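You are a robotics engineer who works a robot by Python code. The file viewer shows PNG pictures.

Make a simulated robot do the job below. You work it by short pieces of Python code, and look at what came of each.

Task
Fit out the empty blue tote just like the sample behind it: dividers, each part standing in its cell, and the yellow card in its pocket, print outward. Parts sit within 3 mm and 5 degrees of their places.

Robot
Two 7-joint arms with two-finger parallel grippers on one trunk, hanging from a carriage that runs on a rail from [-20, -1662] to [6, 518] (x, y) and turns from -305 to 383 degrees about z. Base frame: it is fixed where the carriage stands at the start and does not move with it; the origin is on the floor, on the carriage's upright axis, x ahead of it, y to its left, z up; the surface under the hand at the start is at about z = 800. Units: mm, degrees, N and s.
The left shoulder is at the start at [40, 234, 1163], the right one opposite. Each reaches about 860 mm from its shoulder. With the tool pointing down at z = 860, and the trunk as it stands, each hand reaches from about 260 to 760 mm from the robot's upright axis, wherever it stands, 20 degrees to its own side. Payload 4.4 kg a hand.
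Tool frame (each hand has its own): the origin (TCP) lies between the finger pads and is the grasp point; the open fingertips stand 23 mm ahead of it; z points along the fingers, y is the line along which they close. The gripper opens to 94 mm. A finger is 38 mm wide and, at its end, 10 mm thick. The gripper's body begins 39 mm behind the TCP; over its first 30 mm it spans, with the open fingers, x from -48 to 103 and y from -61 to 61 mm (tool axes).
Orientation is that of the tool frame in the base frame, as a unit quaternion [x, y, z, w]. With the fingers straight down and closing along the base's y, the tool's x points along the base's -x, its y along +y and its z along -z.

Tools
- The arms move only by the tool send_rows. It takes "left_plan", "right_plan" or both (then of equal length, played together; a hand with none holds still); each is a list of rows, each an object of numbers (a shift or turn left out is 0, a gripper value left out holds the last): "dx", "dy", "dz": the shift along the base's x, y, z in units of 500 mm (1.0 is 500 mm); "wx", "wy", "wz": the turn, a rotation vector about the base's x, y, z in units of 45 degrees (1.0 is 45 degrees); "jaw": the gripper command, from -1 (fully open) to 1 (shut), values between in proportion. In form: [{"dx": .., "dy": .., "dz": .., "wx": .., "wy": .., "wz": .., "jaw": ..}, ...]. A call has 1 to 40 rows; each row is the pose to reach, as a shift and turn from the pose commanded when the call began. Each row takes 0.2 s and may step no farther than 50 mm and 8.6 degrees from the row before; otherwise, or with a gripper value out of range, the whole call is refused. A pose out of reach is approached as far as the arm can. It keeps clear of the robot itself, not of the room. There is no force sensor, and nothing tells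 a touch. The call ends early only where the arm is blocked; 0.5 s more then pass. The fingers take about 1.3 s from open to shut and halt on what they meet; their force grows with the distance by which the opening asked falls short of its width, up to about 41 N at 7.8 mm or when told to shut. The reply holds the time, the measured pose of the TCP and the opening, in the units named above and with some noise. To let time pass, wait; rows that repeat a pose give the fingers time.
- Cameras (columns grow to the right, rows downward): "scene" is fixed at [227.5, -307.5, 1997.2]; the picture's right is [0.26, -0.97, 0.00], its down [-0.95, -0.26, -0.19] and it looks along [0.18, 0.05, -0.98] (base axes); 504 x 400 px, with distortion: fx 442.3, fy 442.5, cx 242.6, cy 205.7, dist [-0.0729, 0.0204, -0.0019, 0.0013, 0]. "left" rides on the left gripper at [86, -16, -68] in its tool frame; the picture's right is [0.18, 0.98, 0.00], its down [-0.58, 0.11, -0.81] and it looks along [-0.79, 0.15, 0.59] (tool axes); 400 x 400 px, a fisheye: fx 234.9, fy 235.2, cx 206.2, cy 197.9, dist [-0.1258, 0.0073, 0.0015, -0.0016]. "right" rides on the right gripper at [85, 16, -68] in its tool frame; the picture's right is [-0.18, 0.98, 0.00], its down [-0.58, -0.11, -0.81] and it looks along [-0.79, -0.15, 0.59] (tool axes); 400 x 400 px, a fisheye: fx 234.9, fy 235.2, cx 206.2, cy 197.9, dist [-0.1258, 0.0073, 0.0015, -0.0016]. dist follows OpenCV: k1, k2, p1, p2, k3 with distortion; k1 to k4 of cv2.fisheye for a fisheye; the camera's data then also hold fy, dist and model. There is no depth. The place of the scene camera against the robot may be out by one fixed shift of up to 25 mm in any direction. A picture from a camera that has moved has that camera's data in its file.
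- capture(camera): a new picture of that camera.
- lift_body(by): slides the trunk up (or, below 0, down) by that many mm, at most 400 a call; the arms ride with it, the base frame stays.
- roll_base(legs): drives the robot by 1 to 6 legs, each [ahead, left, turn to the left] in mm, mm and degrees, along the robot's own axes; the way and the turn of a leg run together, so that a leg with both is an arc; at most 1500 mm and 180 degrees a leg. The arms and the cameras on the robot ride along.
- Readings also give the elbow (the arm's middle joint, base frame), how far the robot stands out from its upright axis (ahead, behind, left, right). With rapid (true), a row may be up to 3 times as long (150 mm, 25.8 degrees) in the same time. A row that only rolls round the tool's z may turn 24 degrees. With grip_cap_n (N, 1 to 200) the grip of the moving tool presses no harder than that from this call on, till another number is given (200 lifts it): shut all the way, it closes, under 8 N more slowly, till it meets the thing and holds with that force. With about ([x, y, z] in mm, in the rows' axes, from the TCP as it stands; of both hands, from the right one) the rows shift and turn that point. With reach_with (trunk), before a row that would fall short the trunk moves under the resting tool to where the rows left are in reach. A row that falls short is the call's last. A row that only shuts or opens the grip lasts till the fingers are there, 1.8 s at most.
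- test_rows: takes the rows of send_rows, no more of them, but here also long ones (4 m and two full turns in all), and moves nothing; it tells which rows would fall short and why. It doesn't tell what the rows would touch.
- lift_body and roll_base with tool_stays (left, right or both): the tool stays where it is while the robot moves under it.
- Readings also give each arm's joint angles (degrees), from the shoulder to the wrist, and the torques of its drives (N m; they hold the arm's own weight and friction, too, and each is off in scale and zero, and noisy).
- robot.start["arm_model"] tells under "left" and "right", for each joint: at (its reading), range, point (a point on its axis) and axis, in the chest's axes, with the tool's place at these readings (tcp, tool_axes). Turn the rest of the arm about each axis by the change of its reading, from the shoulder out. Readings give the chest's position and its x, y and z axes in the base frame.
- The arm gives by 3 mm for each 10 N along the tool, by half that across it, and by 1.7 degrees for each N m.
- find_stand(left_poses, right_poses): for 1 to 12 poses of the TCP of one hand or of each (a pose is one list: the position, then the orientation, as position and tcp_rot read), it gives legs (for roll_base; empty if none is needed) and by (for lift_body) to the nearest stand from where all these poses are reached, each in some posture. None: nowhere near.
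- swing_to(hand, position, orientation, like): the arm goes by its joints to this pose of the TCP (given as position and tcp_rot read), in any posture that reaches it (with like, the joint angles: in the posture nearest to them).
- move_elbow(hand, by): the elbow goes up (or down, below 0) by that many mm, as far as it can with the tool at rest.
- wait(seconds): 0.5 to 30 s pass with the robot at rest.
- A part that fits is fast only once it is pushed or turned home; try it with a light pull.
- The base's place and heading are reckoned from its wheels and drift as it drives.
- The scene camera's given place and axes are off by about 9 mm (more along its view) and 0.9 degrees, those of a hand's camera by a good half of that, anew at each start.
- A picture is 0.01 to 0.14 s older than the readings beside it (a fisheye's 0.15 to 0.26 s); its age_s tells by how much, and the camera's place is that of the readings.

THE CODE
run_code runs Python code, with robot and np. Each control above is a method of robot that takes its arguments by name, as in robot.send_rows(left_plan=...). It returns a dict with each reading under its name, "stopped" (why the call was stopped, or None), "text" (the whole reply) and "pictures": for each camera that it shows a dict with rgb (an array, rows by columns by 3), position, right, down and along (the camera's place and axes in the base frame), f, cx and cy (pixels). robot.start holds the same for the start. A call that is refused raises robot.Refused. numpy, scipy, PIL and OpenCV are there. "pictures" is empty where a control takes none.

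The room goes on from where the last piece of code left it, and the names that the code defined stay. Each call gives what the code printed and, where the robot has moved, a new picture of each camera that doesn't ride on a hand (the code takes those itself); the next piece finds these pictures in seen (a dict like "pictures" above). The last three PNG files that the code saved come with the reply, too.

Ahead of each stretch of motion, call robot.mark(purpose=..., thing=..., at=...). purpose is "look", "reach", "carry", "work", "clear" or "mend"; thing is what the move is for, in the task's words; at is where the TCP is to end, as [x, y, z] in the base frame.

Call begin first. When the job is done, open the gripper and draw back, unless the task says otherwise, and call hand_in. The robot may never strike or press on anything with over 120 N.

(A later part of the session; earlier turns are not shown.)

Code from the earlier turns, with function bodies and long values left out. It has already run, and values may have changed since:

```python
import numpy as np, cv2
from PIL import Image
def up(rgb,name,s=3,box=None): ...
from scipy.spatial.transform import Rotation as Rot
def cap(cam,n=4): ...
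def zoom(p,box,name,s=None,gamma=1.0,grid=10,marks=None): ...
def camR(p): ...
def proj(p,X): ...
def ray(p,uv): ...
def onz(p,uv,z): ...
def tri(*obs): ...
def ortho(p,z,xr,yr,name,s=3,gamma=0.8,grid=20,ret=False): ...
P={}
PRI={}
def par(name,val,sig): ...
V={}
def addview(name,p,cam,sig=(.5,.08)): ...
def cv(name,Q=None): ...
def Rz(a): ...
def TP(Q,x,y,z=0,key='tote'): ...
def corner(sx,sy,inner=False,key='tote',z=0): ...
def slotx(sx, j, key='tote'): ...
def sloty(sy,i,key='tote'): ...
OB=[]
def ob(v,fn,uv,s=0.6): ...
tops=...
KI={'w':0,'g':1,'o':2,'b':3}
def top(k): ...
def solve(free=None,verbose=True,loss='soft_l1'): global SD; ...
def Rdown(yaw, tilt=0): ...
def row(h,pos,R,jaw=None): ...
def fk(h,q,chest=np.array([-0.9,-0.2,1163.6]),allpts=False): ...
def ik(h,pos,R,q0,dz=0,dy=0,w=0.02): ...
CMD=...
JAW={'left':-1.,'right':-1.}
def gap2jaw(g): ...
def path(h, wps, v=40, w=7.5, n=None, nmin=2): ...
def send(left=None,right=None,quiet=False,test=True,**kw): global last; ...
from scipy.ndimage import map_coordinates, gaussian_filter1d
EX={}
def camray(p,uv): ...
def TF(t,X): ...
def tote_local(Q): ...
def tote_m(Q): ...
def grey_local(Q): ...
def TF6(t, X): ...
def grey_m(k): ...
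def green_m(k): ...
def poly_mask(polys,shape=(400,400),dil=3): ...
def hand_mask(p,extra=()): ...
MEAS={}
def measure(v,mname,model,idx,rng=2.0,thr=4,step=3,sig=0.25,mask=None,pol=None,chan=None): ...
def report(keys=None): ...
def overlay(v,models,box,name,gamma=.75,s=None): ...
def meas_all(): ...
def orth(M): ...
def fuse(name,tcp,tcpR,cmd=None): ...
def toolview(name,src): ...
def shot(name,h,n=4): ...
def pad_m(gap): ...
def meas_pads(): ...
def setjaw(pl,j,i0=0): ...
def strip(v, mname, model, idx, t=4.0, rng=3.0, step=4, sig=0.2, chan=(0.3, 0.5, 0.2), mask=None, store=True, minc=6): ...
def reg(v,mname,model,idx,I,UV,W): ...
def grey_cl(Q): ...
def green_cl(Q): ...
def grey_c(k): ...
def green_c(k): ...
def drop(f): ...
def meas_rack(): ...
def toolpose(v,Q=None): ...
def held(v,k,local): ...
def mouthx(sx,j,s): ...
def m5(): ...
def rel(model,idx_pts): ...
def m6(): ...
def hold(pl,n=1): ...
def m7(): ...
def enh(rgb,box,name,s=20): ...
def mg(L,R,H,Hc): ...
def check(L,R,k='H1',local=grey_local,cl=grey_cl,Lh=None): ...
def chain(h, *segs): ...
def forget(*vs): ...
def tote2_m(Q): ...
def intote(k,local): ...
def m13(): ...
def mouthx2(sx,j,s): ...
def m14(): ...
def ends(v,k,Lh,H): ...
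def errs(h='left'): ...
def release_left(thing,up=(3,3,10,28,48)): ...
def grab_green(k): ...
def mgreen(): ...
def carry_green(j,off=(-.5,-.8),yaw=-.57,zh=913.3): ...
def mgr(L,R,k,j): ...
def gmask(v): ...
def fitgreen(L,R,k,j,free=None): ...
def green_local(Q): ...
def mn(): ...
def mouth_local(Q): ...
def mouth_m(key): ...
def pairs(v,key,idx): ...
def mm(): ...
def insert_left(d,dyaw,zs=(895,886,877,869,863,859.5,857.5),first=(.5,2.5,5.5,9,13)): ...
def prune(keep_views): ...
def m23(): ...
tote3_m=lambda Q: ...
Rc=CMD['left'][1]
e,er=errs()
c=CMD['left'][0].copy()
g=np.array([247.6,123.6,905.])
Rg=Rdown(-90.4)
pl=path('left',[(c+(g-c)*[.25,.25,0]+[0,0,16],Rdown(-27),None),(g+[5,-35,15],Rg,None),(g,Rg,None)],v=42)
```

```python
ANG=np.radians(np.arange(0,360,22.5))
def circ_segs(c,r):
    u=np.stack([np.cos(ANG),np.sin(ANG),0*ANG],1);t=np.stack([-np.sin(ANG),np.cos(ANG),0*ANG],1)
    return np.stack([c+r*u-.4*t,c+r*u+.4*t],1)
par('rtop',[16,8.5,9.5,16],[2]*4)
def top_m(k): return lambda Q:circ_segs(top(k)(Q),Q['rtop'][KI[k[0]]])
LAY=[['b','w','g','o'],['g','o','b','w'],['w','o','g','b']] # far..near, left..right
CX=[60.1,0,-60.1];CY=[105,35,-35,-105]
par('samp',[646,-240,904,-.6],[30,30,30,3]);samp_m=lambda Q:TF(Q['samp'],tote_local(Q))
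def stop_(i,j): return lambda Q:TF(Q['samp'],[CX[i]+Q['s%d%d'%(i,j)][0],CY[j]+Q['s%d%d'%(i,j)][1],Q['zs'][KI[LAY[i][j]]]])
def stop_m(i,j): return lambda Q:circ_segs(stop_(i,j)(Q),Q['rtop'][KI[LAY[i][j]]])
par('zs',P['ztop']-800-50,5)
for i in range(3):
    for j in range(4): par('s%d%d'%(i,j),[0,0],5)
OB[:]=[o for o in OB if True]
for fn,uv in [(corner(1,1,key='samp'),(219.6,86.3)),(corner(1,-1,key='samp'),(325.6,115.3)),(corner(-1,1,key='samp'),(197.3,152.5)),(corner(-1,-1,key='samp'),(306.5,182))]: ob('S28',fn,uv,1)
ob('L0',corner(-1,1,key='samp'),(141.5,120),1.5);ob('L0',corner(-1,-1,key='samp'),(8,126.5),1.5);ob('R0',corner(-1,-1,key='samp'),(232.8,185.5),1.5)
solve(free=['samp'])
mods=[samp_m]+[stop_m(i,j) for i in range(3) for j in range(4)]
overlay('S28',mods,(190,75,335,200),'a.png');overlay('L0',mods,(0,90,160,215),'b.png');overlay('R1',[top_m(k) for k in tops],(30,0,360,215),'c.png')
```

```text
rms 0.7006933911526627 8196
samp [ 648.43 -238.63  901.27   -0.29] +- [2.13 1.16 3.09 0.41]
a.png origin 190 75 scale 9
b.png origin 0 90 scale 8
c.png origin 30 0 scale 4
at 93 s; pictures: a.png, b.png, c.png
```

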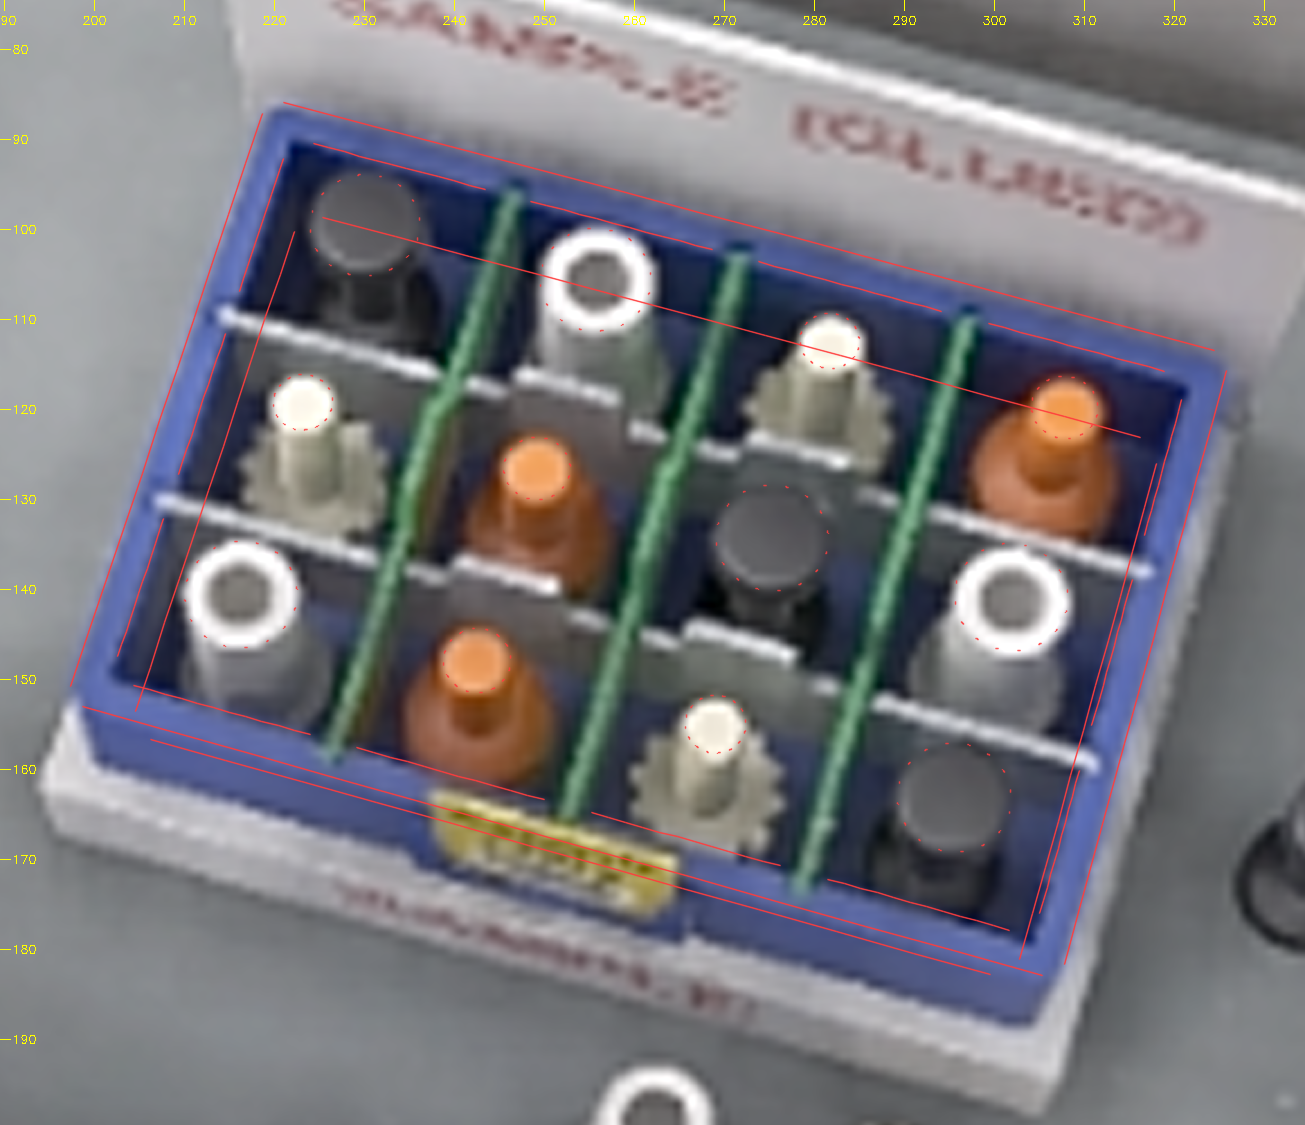

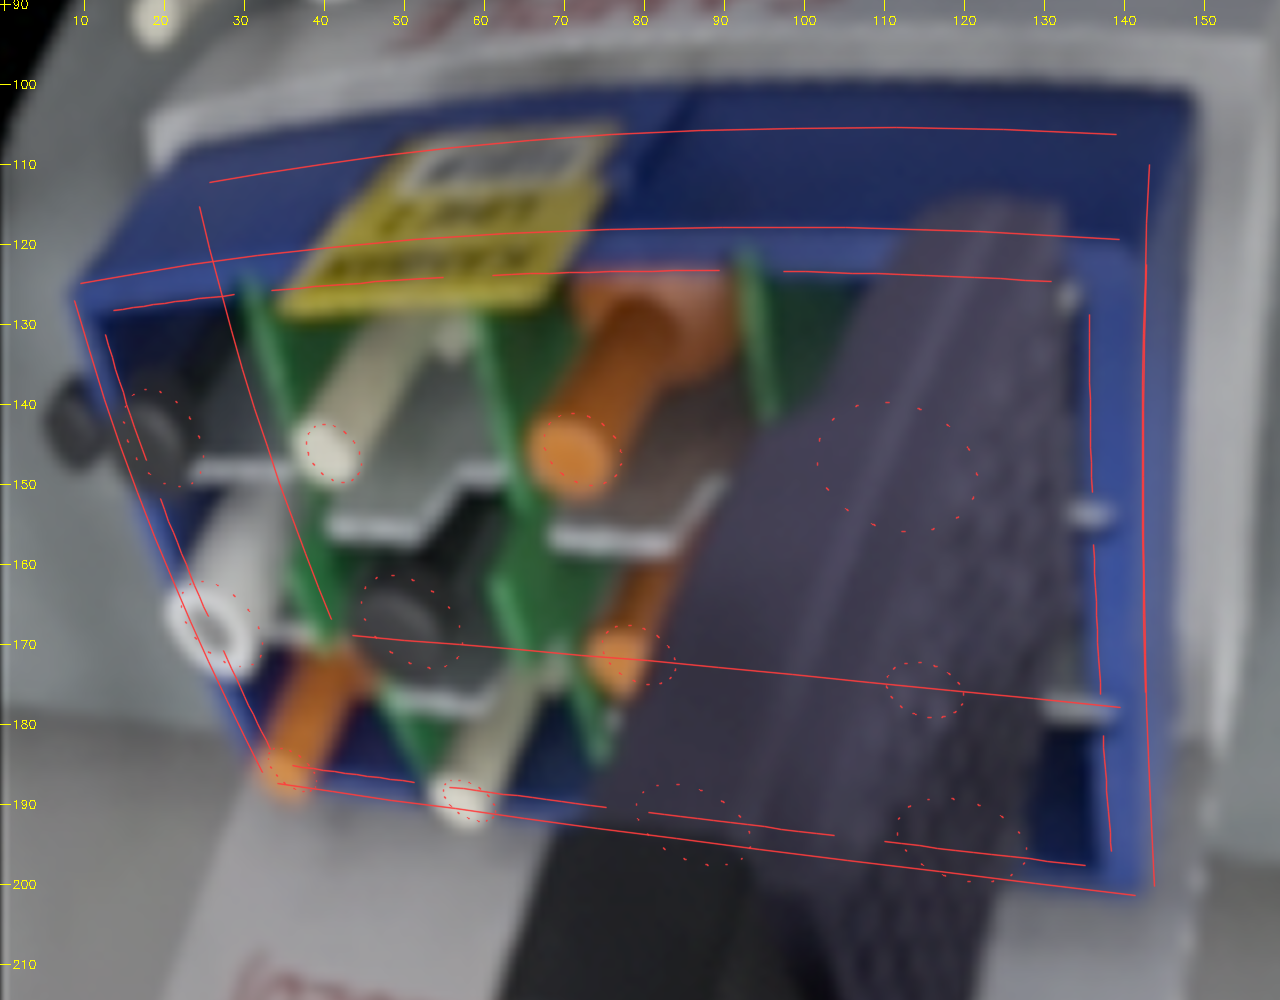

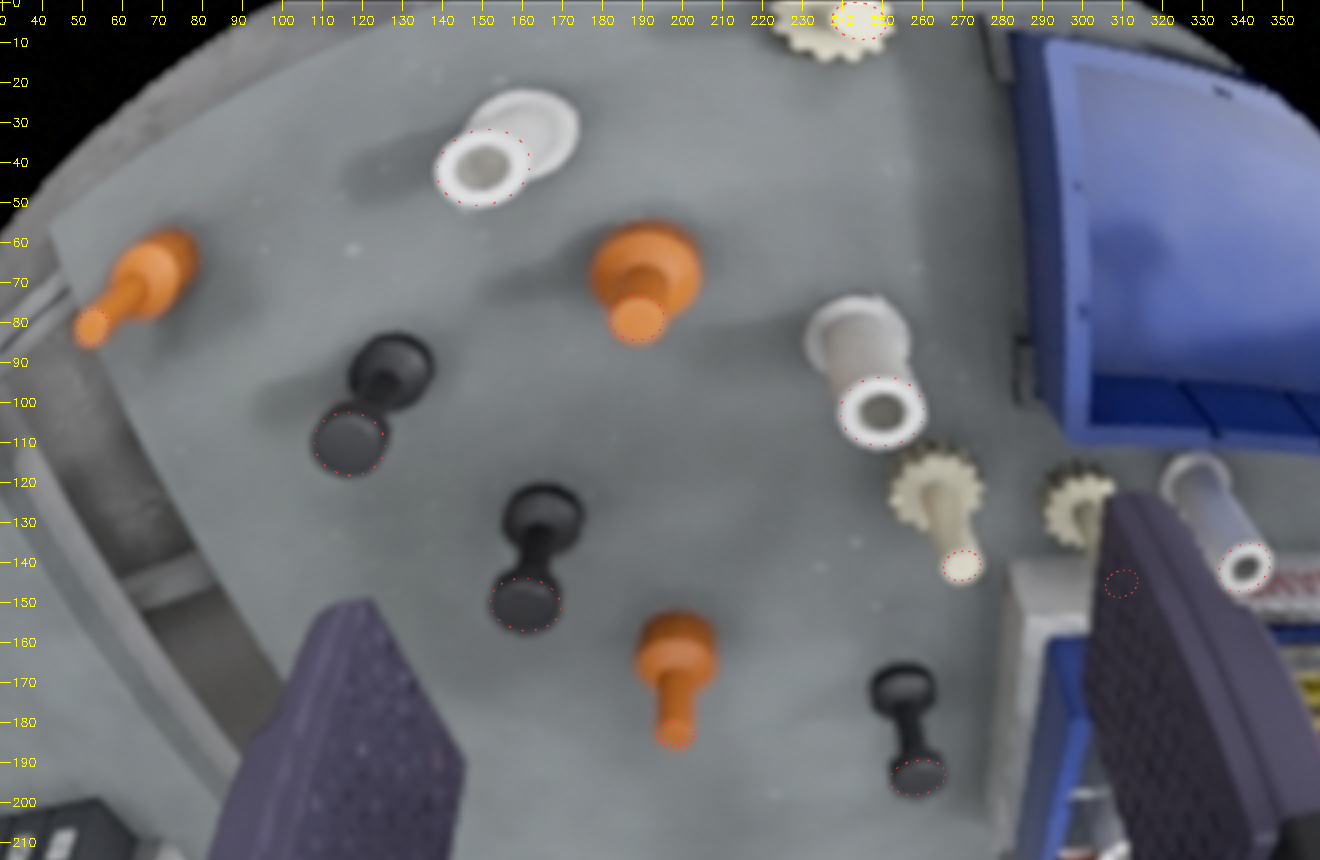

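```python
def lsolve(free,views,verbose=False):
    global EX,OB,V
    sE,sO,sV=EX,OB,V
    try:
        EX={k:f for k,f in sE.items() if isinstance(k,tuple) and k[0] in views};OB=[o for o in sO if o[0] in views];V={k:v for k,v in sV.items()}
        solve(free=free,verbose=verbose)
    finally: EX,OB,V=sE,sO,sV
ALL16=list(range(16))
def mtop(v,k,model=None,rng=1.5,sig=.45):
    measure(v,k,model or top_m(k),ALL16,rng=rng,thr=3,sig=sig)
V['S28']['mask']=V['S13']['mask']|poly_mask([[(300,235),(345,235),(450,400),(350,400),(298,300)]],(400,504),1)
VIS={'R0':['w1','w2','w3','g1','g2','g3','o1','o3','b1','b3'],'R1':['w1','w2','w3','g2','o1','o2','o3','b1','b2','b3'],'R16':['w2','g2','g3'],'L6':['w1'],'L14':['w1'],'L17':['w2','g2'],'L0':['w1','g1'],
 'S28':['w1','g1','g2','g3','o2','o3','b1','b2'],'S0':['o1','b3','w3','o3'],'S2':['w2']}
for _ in range(2):
    for v,ks in VIS.items():
        for k in ks: mtop(v,k)
    measure('S28','samp',samp_m,[0,1,2,3,4,5,6,7,8,11,12,13,14,15,16,17],rng=1.2,sig=.25)
    measure('L0','samp',samp_m,[1,2,12,13,14],rng=1.5,sig=.4)
    for i in range(3):
        for j in range(4): mtop('S28','s%d%d'%(i,j),stop_m(i,j),1.2,.35)
    for i,j in ((2,1),(2,2),(1,3),(0,2),(0,3)): mtop('L0','s%d%d'%(i,j),stop_m(i,j),1.5,.5)
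    lsolve(list(tops)+['ztop','rtop','samp','zs','c_scene','c_right','v_R0','v_R1']+['s%d%d'%(i,j) for i in range(3) for j in range(4)],[v for v in V if v[0] in 'RS' or v[:2]=='TR']+['L0','L6','L14','L17'])
for k in list(tops)+['ztop','rtop','samp','zs','c_right','v_R0','v_R1']: print(k,P[k],SD[k])
print(np.array([[P['s%d%d'%(i,j)] for j in range(4)] for i in range(3)]).reshape(3,8))
gs=[stop_(i,j)(P) for i,j in ((0,2),(1,0),(2,2))]
ims=[ortho(cv('S28'),P['samp'][2]-50+14,(g[0]-32,g[0]+32),(g[1]-32,g[1]+32),None,s=7,gamma=1.1,ret=True)[:447,:447] for g in gs]
ims2=[ortho(cv('S28'),814,(P[k][0]-32,P[k][0]+32),(P[k][1]-32,P[k][1]+32),None,s=7,gamma=1.3,ret=True)[:447,:447] for k in ('g1','g2','g3')]
Image.fromarray(np.vstack([np.hstack(ims),np.hstack(ims2)])).save('a.png')
zoom(V['R28'],(60,0,380,200),'b.png')
```

```text
w1 [ 485.09 -285.93] [0.25 0.23]
g1 [ 492.13 -356.85] [0.35 0.31]
g2 [ 474.54 -435.4 ] [0.32 0.23]
g3 [ 224.27 -451.64] [0.23 0.2 ]
w2 [ 392.36 -464.39] [0.18 0.16]
w3 [ 260.63 -581.15] [0.28 0.31]
o1 [ 338.54 -545.41] [0.36 0.35]
o2 [ 564.51 -579.61] [0.69 0.5 ]
o3 [ 248.54 -762.32] [0.35 0.73]
b1 [ 629.68 -457.29] [0.72 0.39]
b2 [ 467.86 -627.72] [0.55 0.52]
b3 [ 361.48 -671.95] [0.41 0.56]
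ztop [872.15 872.17 870.72 868.17] [0.18 0.29 0.75 0.69]
rtop [16.24  8.81  9.58 16.29] [0.08 0.09 0.11 0.14]
samp [ 646.19 -239.37  904.09   -0.65] [0.29 0.15 0.6  0.08]
zs [21.04 22.47 21.83 15.36] [0.98 0.84 0.79 4.09]
c_right [-6.07 -2.61  3.37  0.15 -0.11 -0.26] [0.06 0.09 0.06 0.02 0.01 0.02]
v_R0 [ 0.79  0.96 -0.42 -0.04  0.11 -0.19] [0.39 0.4  0.28 0.05 0.06 0.04]
v_R1 [ 0.25  2.37 -0.81  0.07  0.02 -0.14] [0.39 0.54 0.39 0.07 0.07 0.05]
[[ 2.68  1.36  0.62  0.24 -0.17 -0.13 -0.37  0.47]
 [-0.34  0.02 -0.25  0.24  2.19  1.24  0.42  0.1 ]
 [ 0.38 -0.23  0.05 -0.01 -0.21  0.12  1.96  1.36]]
b.png origin 60 0 scale 4
at 93 s; pictures: a.png, b.png
```

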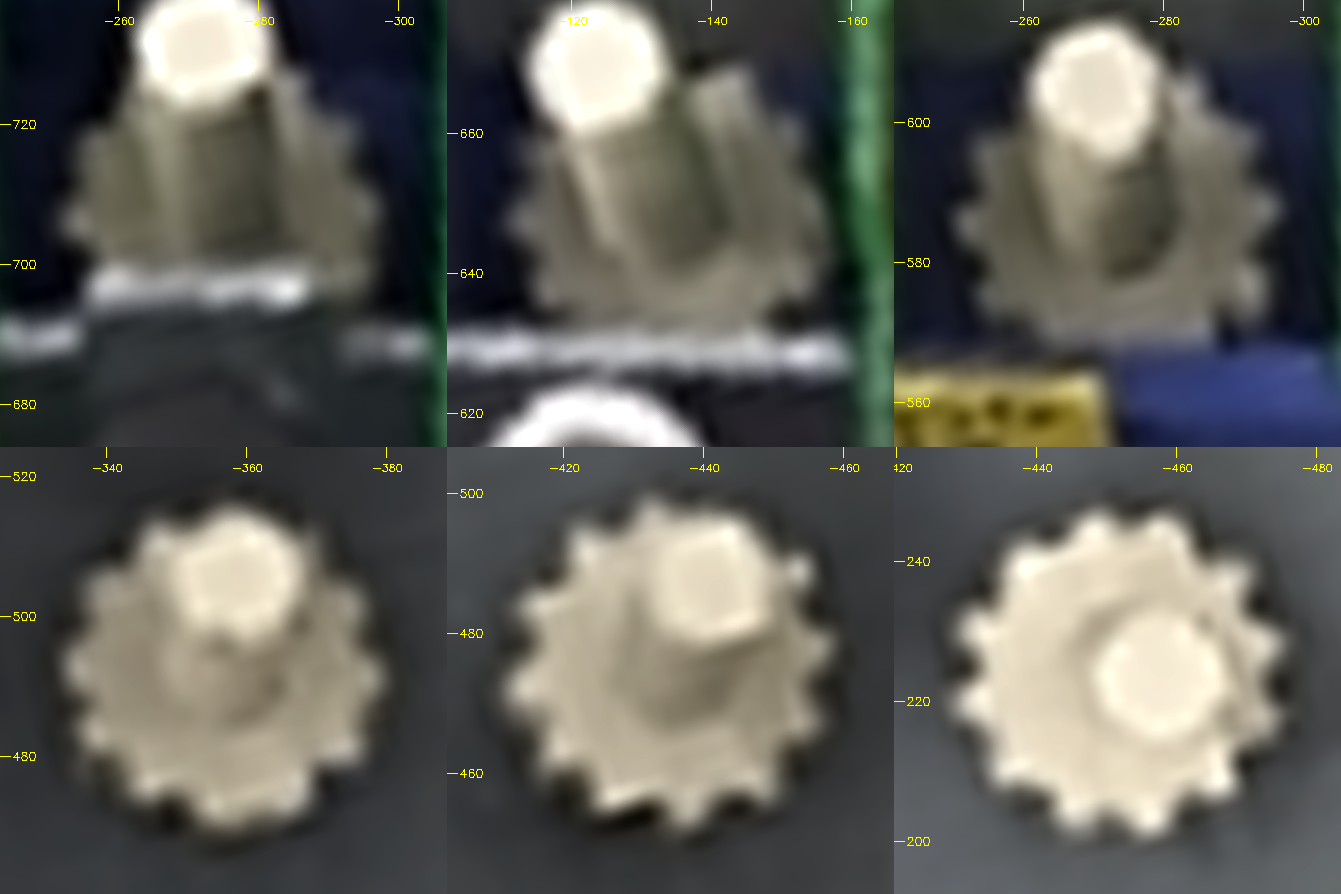

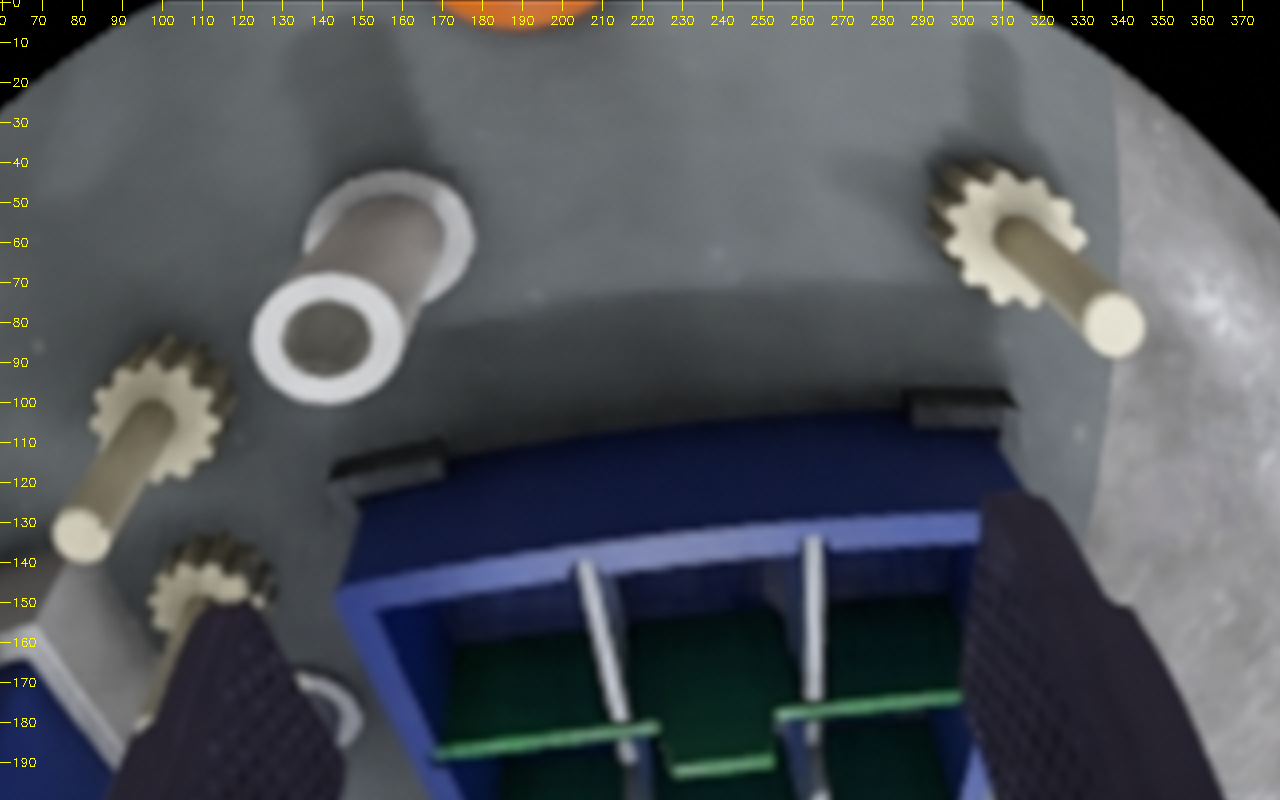

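```python
# black tops: use only the far silhouette, height 872
PRI['ztop'][0][:]=872;PRI['ztop'][1][:]=.4;P['ztop'][:]=872
def faridx(v,c):
    d=c[:2]-cv(v)['position'][:2];d/=np.linalg.norm(d);return [i for i,a in enumerate(ANG) if np.cos(a)*d[0]+np.sin(a)*d[1]>-.1]
for _ in range(2):
    for v,ks in VIS.items():
        for k in ks:
            if k[0]=='b': measure(v,k,top_m(k),faridx(v,P[k]),rng=1.5,thr=3,sig=.4)
    OB[:]=[o for o in OB if not(o[1].__closure__ and any(isinstance(c.cell_contents,str) and c.cell_contents[:1]=='b' for c in o[1].__closure__))]
    lsolve(list(tops)+['ztop','rtop'],['R0','R1','R16','S0','S2','S28','L0','L6','L14','L17'])
print({k:P[k] for k in tops},P['ztop'],P['rtop'])
def phase(p,c,z,r=20.5):
    a=np.radians(np.arange(0,360,2.));out=0
    for rr in (r-1,r,r+1):
        uv=proj(p,np.stack([c[0]+rr*np.cos(a),c[1]+rr*np.sin(a),0*a+z],1));y=map_coordinates(p['rgb'][...,0].astype(float),[uv[:,1],uv[:,0]],order=1)
        y=y-gaussian_filter1d(y,8,mode='wrap');out=out+(y*np.exp(12j*a)).mean()
    return round(np.degrees(np.angle(out))/12,1),round(abs(out),1)
for k in ('g1','g2','g3'): print(k,[(v,phase(cv(v),P[k],815)) for v in ('S28','S2','R0')+(('R16',) if k!='g1' else ())])
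print('sample',[phase(cv('S28'),g,P['samp'][2]-50+15) for g in gs])
DIA={'w':32,'g':17,'o':19,'b':32}
def cell(i,j): return TF(P['tote2'],[CX[i],CY[j],0])[:2]
PLACED={};LOOSE=set(tops)
def clearance(pl,heldk=None,skip=()):
    obs=[(k,P[k],23,845) for k in LOOSE if k!=heldk]+[(k,P[k],17,872) for k in LOOSE if k!=heldk]+[(k,c,17,877) for k,c in PLACED.items()]
    worst=(999,None)
    for n in range(len(pl)-1):
      for f in (0,.33,.66):
        p=pl[n][0]*(1-f)+pl[n+1][0]*f;R=pl[n][1];g=max((1-pl[n][2])*47,DIA[heldk[0]] if heldk else 0)/2
        X=[p+R.apply([x,s*y,23]) for x in (-19,0,19) for s in (1,-1) for y in (g,g+10)]+[p+R.apply([x,y,39]*np.array([1,1,-1])) for x in (-48,0,50,103) for y in (-61,0,61)]
        if heldk: X+=[p+np.array([23*np.cos(a),23*np.sin(a),-75]) for a in ANG]
        X=np.array(X)
        def upd(d,name):
            nonlocal worst
            if d<worst[0]: worst=(round(float(d),1),name,n)
        for k,c,r,z in obs:
            if k not in skip: upd(np.maximum(np.linalg.norm(X[:,:2]-c,axis=1)-r,X[:,2]-z).min(),k)
        for name,lo,hi,z in (('plinth',(535,-400),(770,-78),851),('sample',(547,-389),(747,-90),905),('sparts',(569,-362),(724,-116),927),('scard',(543,-276),(549,-200),925),('sign',(750,-410),(780,-70),1010)):
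            upd(np.maximum(np.maximum(np.array(lo)-X[:,:2],X[:,:2]-np.array(hi)).max(1),X[:,2]-z).min(),name)
    return worst
NAME={'w':'white bushing','g':'gear','o':'orange part','b':'black spool'}
def pick(k,yaw=-.6,via=(),lift=True):
    g=np.r_[P[k],875.];Rg=Rdown(yaw);J=gap2jaw(DIA[k[0]]+22);c=CMD['right'][0].copy();Rc=CMD['right'][1];j0=JAW['right']
    robot.mark(purpose='reach',thing=NAME[k[0]],at=list(g))
    pts=[np.array(v,float) for v in via];first=pts[0] if pts else g;lastp=pts[-1] if pts else c
    u0=(first-c)[:2];u0/=np.linalg.norm(u0);u1=(g-lastp)[:2];u1/=np.linalg.norm(u1)
    w=(Rg*Rc.inv()).as_rotvec();Rm=lambda f:Rot.from_rotvec(w*f)*Rc
    wp=[(np.r_[c[:2]+u0*22,max(c[2],922)],Rm(.15),J)]+[(p,Rm(.55),J) for p in pts]+[(np.r_[g[:2]-u1*22,922],Rg,J),(np.r_[g[:2],905],Rg,J)]
    pl=chain('right',lambda:path('right',wp,v=42),[(np.r_[g[:2],z],Rg,J) for z in (892,881,876,875)])
    print('clear',clearance(pl,None,skip=(k,)),len(pl))
    send(right=pl+[(g,Rg,1.)],grip_cap_n=22);LOOSE.discard(k)
pick('w1')
shot('R30','right')
overlay('R30',[top_m('w1')],(110,0,330,250),'a.png')
```

```text
{'w1': array([ 485.11, -285.94]), 'g1': array([ 492.16, -356.86]), 'g2': array([ 474.58, -435.39]), 'g3': array([ 224.26, -451.64]), 'w2': array([ 392.38, -464.39]), 'w3': array([ 260.64, -581.16]), 'o1': array([ 338.25, -545.15]), 'o2': array([ 563.98, -579.43]), 'o3': array([ 248.48, -761.73]), 'b1': array([ 628.  , -457.34]), 'b2': array([ 466.46, -627.41]), 'b3': array([ 360.39, -671.03])} [872.12 872.12 871.53 871.11] [16.24  8.81  9.57 15.87]
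g1 [('S28', (np.float64(-2.9), np.float64(34.9))), ('S2', (np.float64(-2.9), np.float64(35.0))), ('R0', (np.float64(-2.8), np.float64(12.0)))]
g2 [('S28', (np.float64(6.5), np.float64(43.9))), ('S2', (np.float64(6.6), np.float64(46.8))), ('R0', (np.float64(5.7), np.float64(10.9))), ('R16', (np.float64(6.5), np.float64(24.0)))]
g3 [('S28', (np.float64(11.6), np.float64(54.5))), ('S2', (np.float64(11.6), np.float64(53.9))), ('R0', (np.float64(11.2), np.float64(27.1))), ('R16', (np.float64(11.2), np.float64(42.5)))]
sample [(np.float64(1.6), np.float64(14.9)), (np.float64(5.7), np.float64(18.6)), (np.float64(1.7), np.float64(22.4))]
clear (9.3, 'scard', 19) 21
right cmd [ 485.11 -285.94  875.  ] err [-0.21  0.04  1.1 ] [0.   0.   0.14] gap 31.3 q [24.9, 19.0, -42.4, 82.2, 30.1, -89.6, 36.5] tq [15.88, 0.4, 3.93, 6.72, -0.04, -0.01, 0.07] t 99.4
a.png origin 110 0 scale 4
at 99 s; pictures: scene, a.png
```

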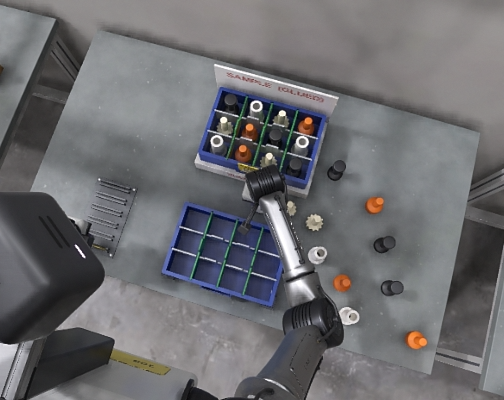

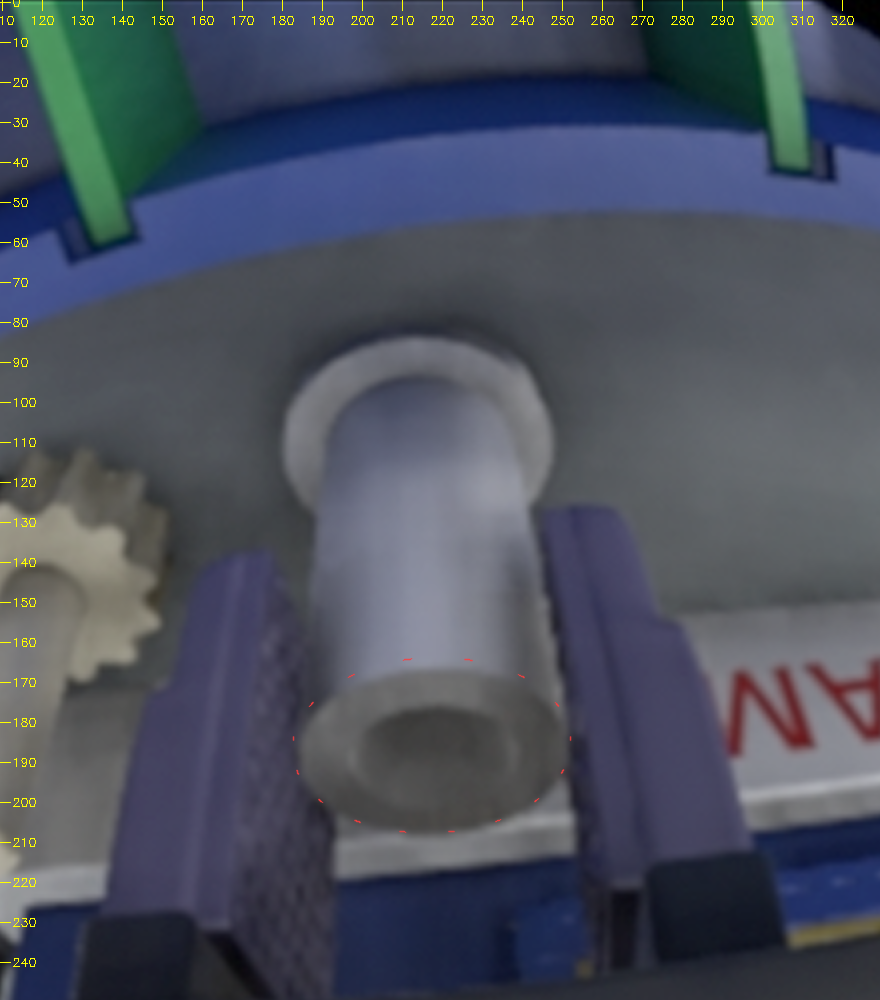

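```python
RAD={'w':16.,'g':8.5,'o':9.3,'b':16.}
def inhand(v,k):
    n='h'+k;pz=toolpose(v)[0][2]
    par(n,[0,0,872.1-pz,RAD[k[0]]],[3,.5,.5,.4])
    m=lambda Q:circ_segs(toolpose(v,Q)[0]+Q[n][:3],Q[n][3])
    msk=np.zeros((400,400),bool)
    for rg in (5,2): measure(v,n,m,ALL16 if k[0]!='b' else ALL16,rng=rg,thr=1.2,sig=.4,mask=msk);lsolve([n],[v])
    r=EX[(v,n)](P,{v:cv(v)})*MEAS[(v,n)][2];print('in hand',P[n],'res',np.round(np.median(np.abs(r)),2),len(r));return m
def place(k,i,j,off,yaw=-.58,via=()):
    c=CMD['right'][0].copy();Rc=CMD['right'][1];Rt_=Rdown(yaw)
    t=np.r_[cell(i,j)-(Rt_*Rc.inv()).apply(np.r_[off[:2],0])[:2],878.5]
    robot.mark(purpose='carry',thing=NAME[k[0]],at=list(t))
    pts=[np.array(v,float) for v in via];first=pts[0] if pts else t;lastp=pts[-1] if pts else c
    u0=(first-c)[:2];d0=np.linalg.norm(u0);u0/=d0;u1=(t-lastp)[:2];u1/=np.linalg.norm(u1)
    w=(Rt_*Rc.inv()).as_rotvec();Rm=lambda f:Rot.from_rotvec(w*f)*Rc
    wp=[(c+[0,0,40],Rc,None),(np.r_[c[:2]+u0*min(28,d0*.25),964],Rm(.15),None)]+[(p,Rm(.55),None) for p in pts]+[(np.r_[t[:2]-u1*min(25,d0*.25),970],Rt_,None),(np.r_[t[:2],956],Rt_,None)]
    pl=chain('right',lambda:path('right',wp,v=38),[(np.r_[t[:2],z],Rt_,1.) for z in (944,924,904,889,881,878.5)])
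    cl=clearance(pl,k);print('clear',cl,len(pl));assert cl[0]>3
    send(right=pl)
    e,er=errs('right')
    if e[2]>4 or np.abs(er).max()>1: print('NOT SEATED');return False
    robot.mark(purpose='clear',thing=NAME[k[0]],at=[t[0],t[1],905])
    send(right=[(t,Rt_,gap2jaw(DIA[k[0]]+6.5))],quiet=True);PLACED[k]=cell(i,j);CELL[k]=(i,j);return True
CELL={}
def rise():
    c=CMD['right'][0].copy();Rc=CMD['right'][1];send(right=[(c+[0,0,z],Rc,JAW['right']) for z in (8,26)],quiet=True)
def seat(v,k):
    # where the released part stands, from the hand picture: tote edges fix the camera
    i,j=CELL[k];n='p'+k;par(n,[0,0,22.1,RAD[k[0]]],[4,4,.3,.4])
    m=lambda Q:circ_segs(TF(Q['tote2'],Q[n][:3]+[CX[i],CY[j],0]),Q[n][3])
    for rg in (5,2): measure(v,n,m,ALL16,rng=rg,thr=1.2,sig=.4,mask=np.zeros((400,400),bool));lsolve([n],[v])
    print(k,'in cell',P[n]);return m
m=inhand('R30','w1')
overlay('R30',[m],(150,60,290,230),'a.png')
if abs(P['hw1'][0])<2.5:
    place('w1',0,1,P['hw1']);shot('R31','right');m=seat('R31','w1')
    overlay('R31',[m,tote2_m,intote('G1',grey_local),intote('F2',green_local)],(40,0,380,250),'b.png')
```

```text
in hand [ 1.68 -0.3  -3.55 15.91] res 0.21 16
a.png origin 150 60 scale 7
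clear (9.3, 'scard', 0) 13
right cmd [ 386.82 -200.66  878.5 ] err [ 1.58 -0.04  2.  ] [0.   0.   0.12] gap 31.3 q [16.4, 15.2, -48.5, 96.6, 22.2, -95.9, 49.3] tq [11.13, -1.17, 2.92, 6.22, -0.02, 0.29, 0.03] t 102.2
w1 in cell [ 0.21  1.15 22.1  16.03]
b.png origin 40 0 scale 4
at 104 s; pictures: scene, a.png, b.png
```

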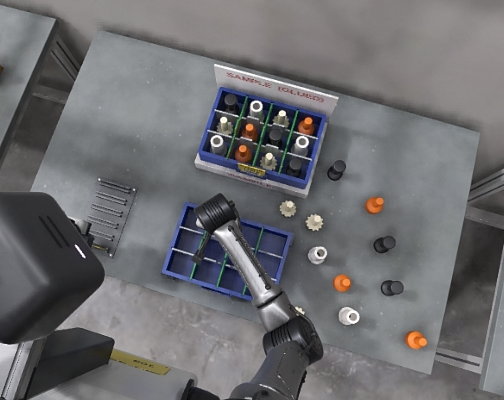

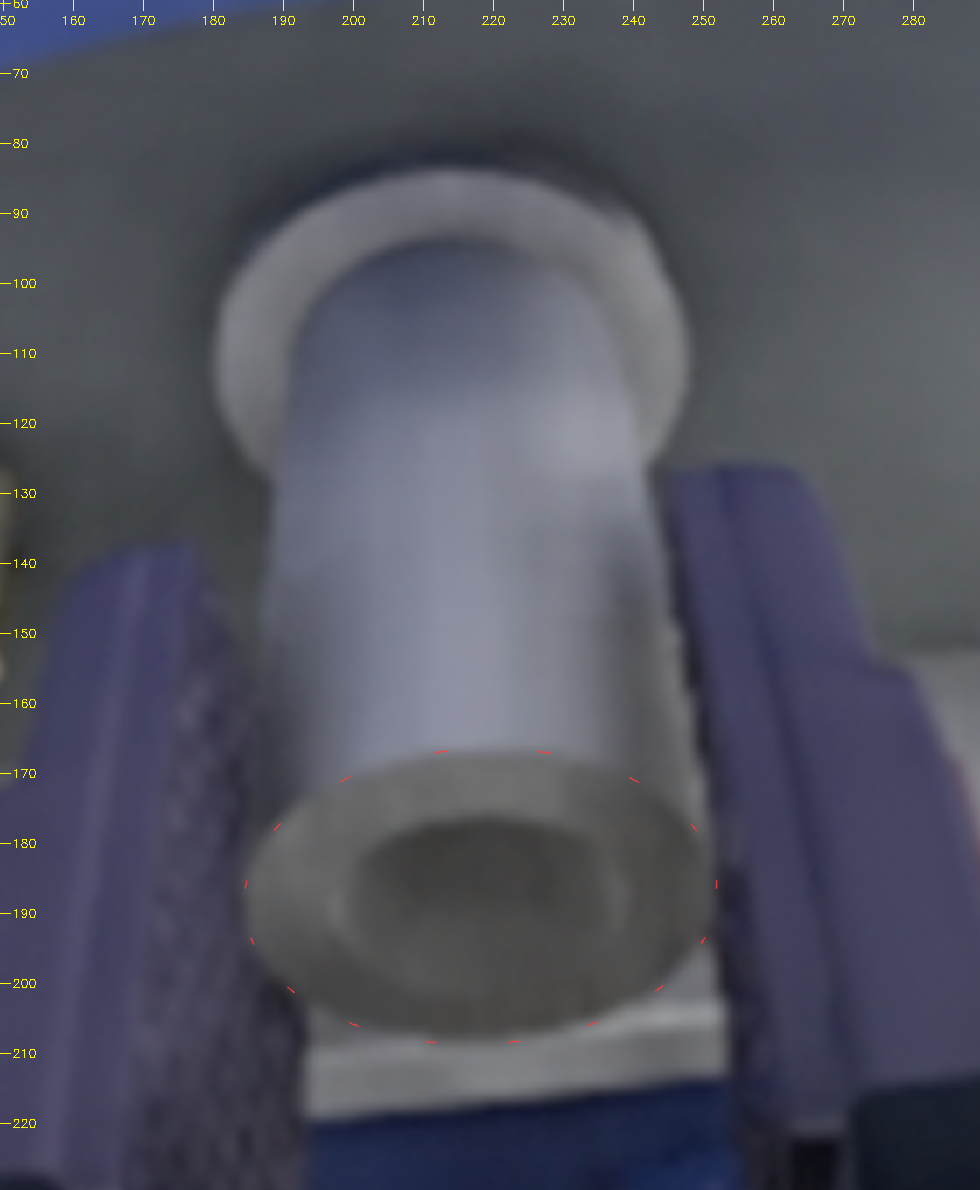

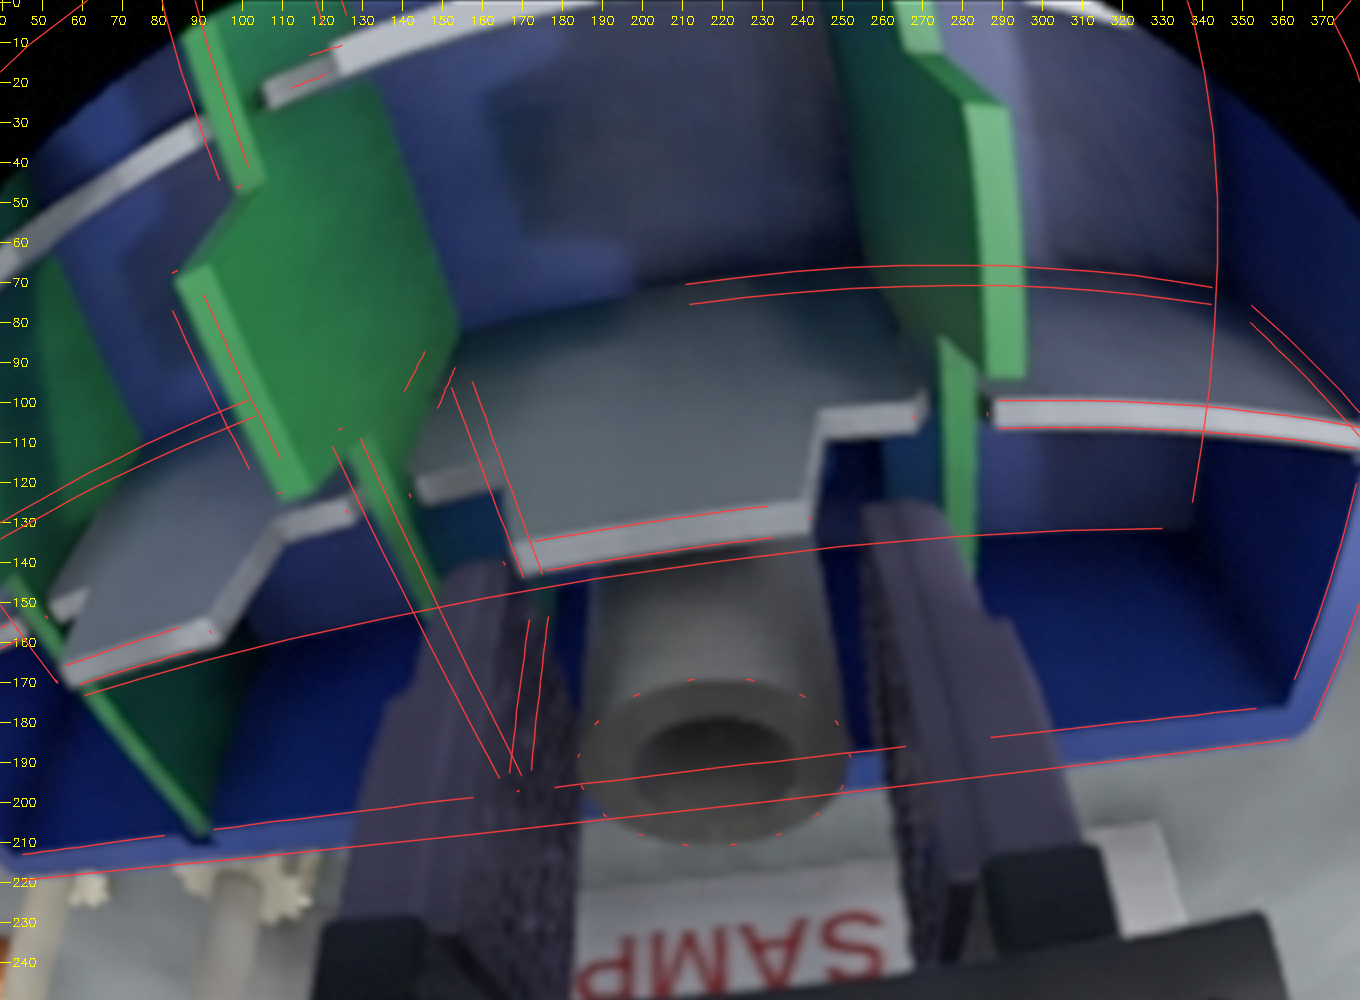

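```python
def scene_check(name,ks,show=True):
    addview(name,cap('scene',8),'scene');V[name]['mask']=np.zeros((400,504),bool);ms=[]
    for k in ks:
        i,j=CELL[k];n='q'+k;par(n,[0,0,22.1,P['rtop'][KI[k[0]]]],[4,4,.01,.3])
        m=(lambda n,i,j:lambda Q:circ_segs(TF(Q['tote2'],Q[n][:3]+[CX[i],CY[j],0]),Q[n][3]))(n,i,j)
        for rg in (1.8,1.2): measure(name,n,m,ALL16,rng=rg,thr=3,sig=.3);lsolve([n],[name])
        print(k,(i,j),'off',P[n][:2],'r',round(P[n][3],1),'n',len(MEAS[(name,n)][0]));ms.append(m)
    if show: overlay(name,ms,(150,185,310,320),'c.png')
    drop(lambda k:k[0]==name)
rise();pick('g1',yaw=-2.9)
shot('R32','right');m=inhand('R32','g1');overlay('R32',[m],(130,60,300,230),'a.png')
scene_check('S32',['w1'])
```

```text
clear (9.3, 'sample', 8) 10
right cmd [ 492.16 -356.86  875.  ] err [-0.36  0.46 -0.5 ] [ 0.12  0.11 -0.19] gap 17.0 q [23.9, 24.8, -38.1, 82.0, 33.6, -88.0, 32.8] tq [15.45, 3.12, 4.5, 6.47, -0.02, 0.02, 0.04] t 108.5
in hand [ 0.06 -0.18 -2.8   8.86] res 0.33 15
a.png origin 130 60 scale 7
w1 (0, 1) off [-0.99  0.62] r 16.2 n 16
c.png origin 150 185 scale 8
at 109 s; pictures: scene, a.png, c.png
```

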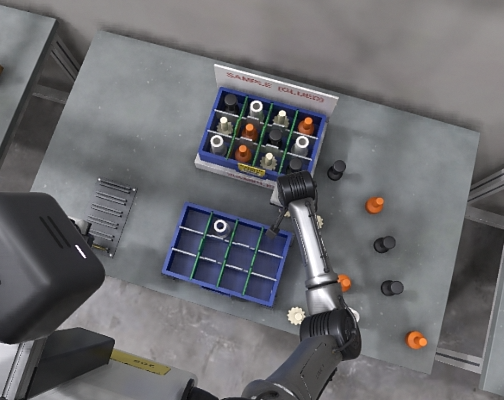

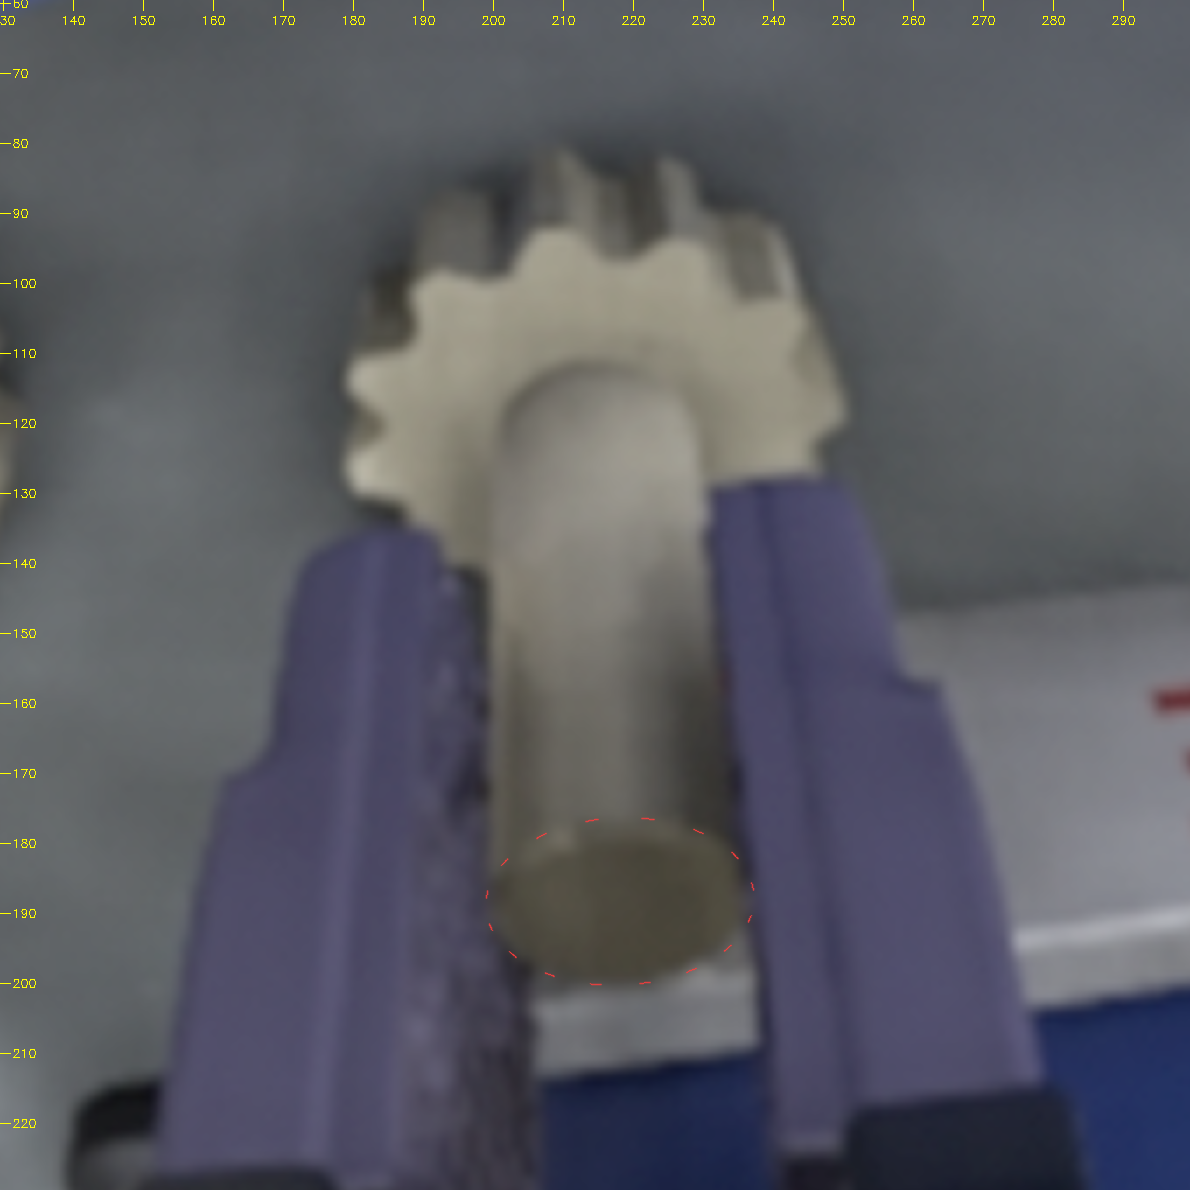

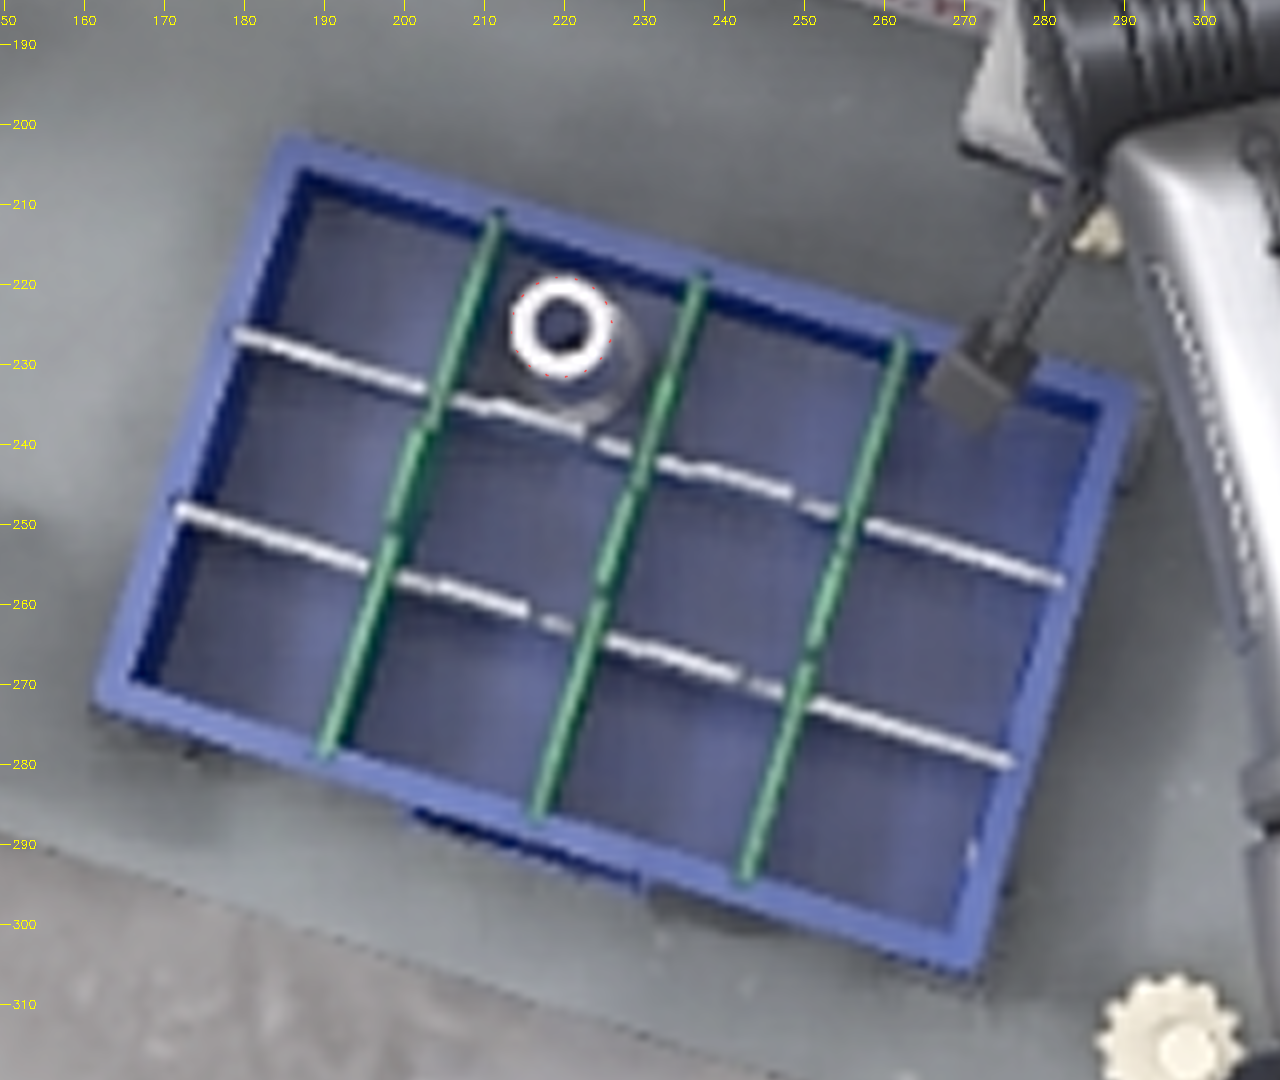

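```python
def phase2(p,c,z,a0=-180,a1=180,r=20.5):
    a=np.radians(np.arange(a0,a1,1.5));out=[]
    for rr in (r-.7,r,r+.7):
        uv=proj(p,np.stack([c[0]+rr*np.cos(a),c[1]+rr*np.sin(a),0*a+z],1));out.append(map_coordinates(p['rgb'][...,0].astype(float),[uv[:,1],uv[:,0]],order=1))
    y=np.mean(out,0);y=y-gaussian_filter1d(y,10,mode='nearest');o=(y*np.exp(12j*a)).mean()
    return round(float(np.degrees(np.angle(o))/12),1),round(float(abs(o)),1)
cg=toolpose('R32')[0]+P['hg1'][:3]
for z in (812,814,816,818,820,822): print(z,phase2(cv('R32'),cg,z,100,260),phase2(cv('R32'),cg,z,90,180),phase2(cv('R32'),cg,z,180,270),[phase2(cv('R16'),P[k],z) for k in ('g2','g3')])
for z in (16,18,20):
    print(z,[[phase2(cv('S28'),TF(P['samp'],[CX[i],CY[j],0]),P['samp'][2]-50+z,*ar) for ar in ((45,120),(-120,-45))] for i,j in ((0,2),(1,0),(2,2))])
ortho(cv('R32'),818,(cg[0]-32,cg[0]+32),(cg[1]-32,cg[1]+32),'a.png',s=10,grid=10)
```

```text
812 (-12.9, 1.2) (-10.7, 9.1) (5.6, 8.5) [(-3.4, 0.8), (12.5, 5.1)]
814 (-2.8, 6.2) (-8.7, 10.9) (2.0, 14.3) [(6.2, 5.0), (11.6, 11.8)]
816 (-3.1, 14.4) (-6.3, 12.8) (-0.8, 19.5) [(6.6, 10.5), (11.2, 15.9)]
818 (-3.7, 17.5) (-4.5, 12.2) (-3.2, 21.1) [(6.7, 11.0), (10.9, 14.6)]
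820 (-4.8, 13.2) (-2.7, 8.4) (-5.9, 18.0) [(6.3, 5.3), (10.1, 8.2)]
822 (-7.4, 6.2) (-0.1, 4.1) (-9.8, 13.9) [(-6.3, 1.7), (4.0, 1.9)]
16 [[(1.7, 12.2), (5.1, 7.9)], [(4.0, 3.9), (4.6, 7.3)], [(3.5, 10.6), (3.8, 12.5)]]
18 [[(3.9, 12.1), (2.7, 8.0)], [(7.6, 5.0), (2.8, 7.4)], [(5.0, 10.9), (2.2, 12.3)]]
20 [[(6.1, 11.8), (0.4, 7.9)], [(10.6, 6.3), (1.0, 7.2)], [(6.4, 10.9), (0.5, 11.9)]]
at 109 s; pictures: a.png
```

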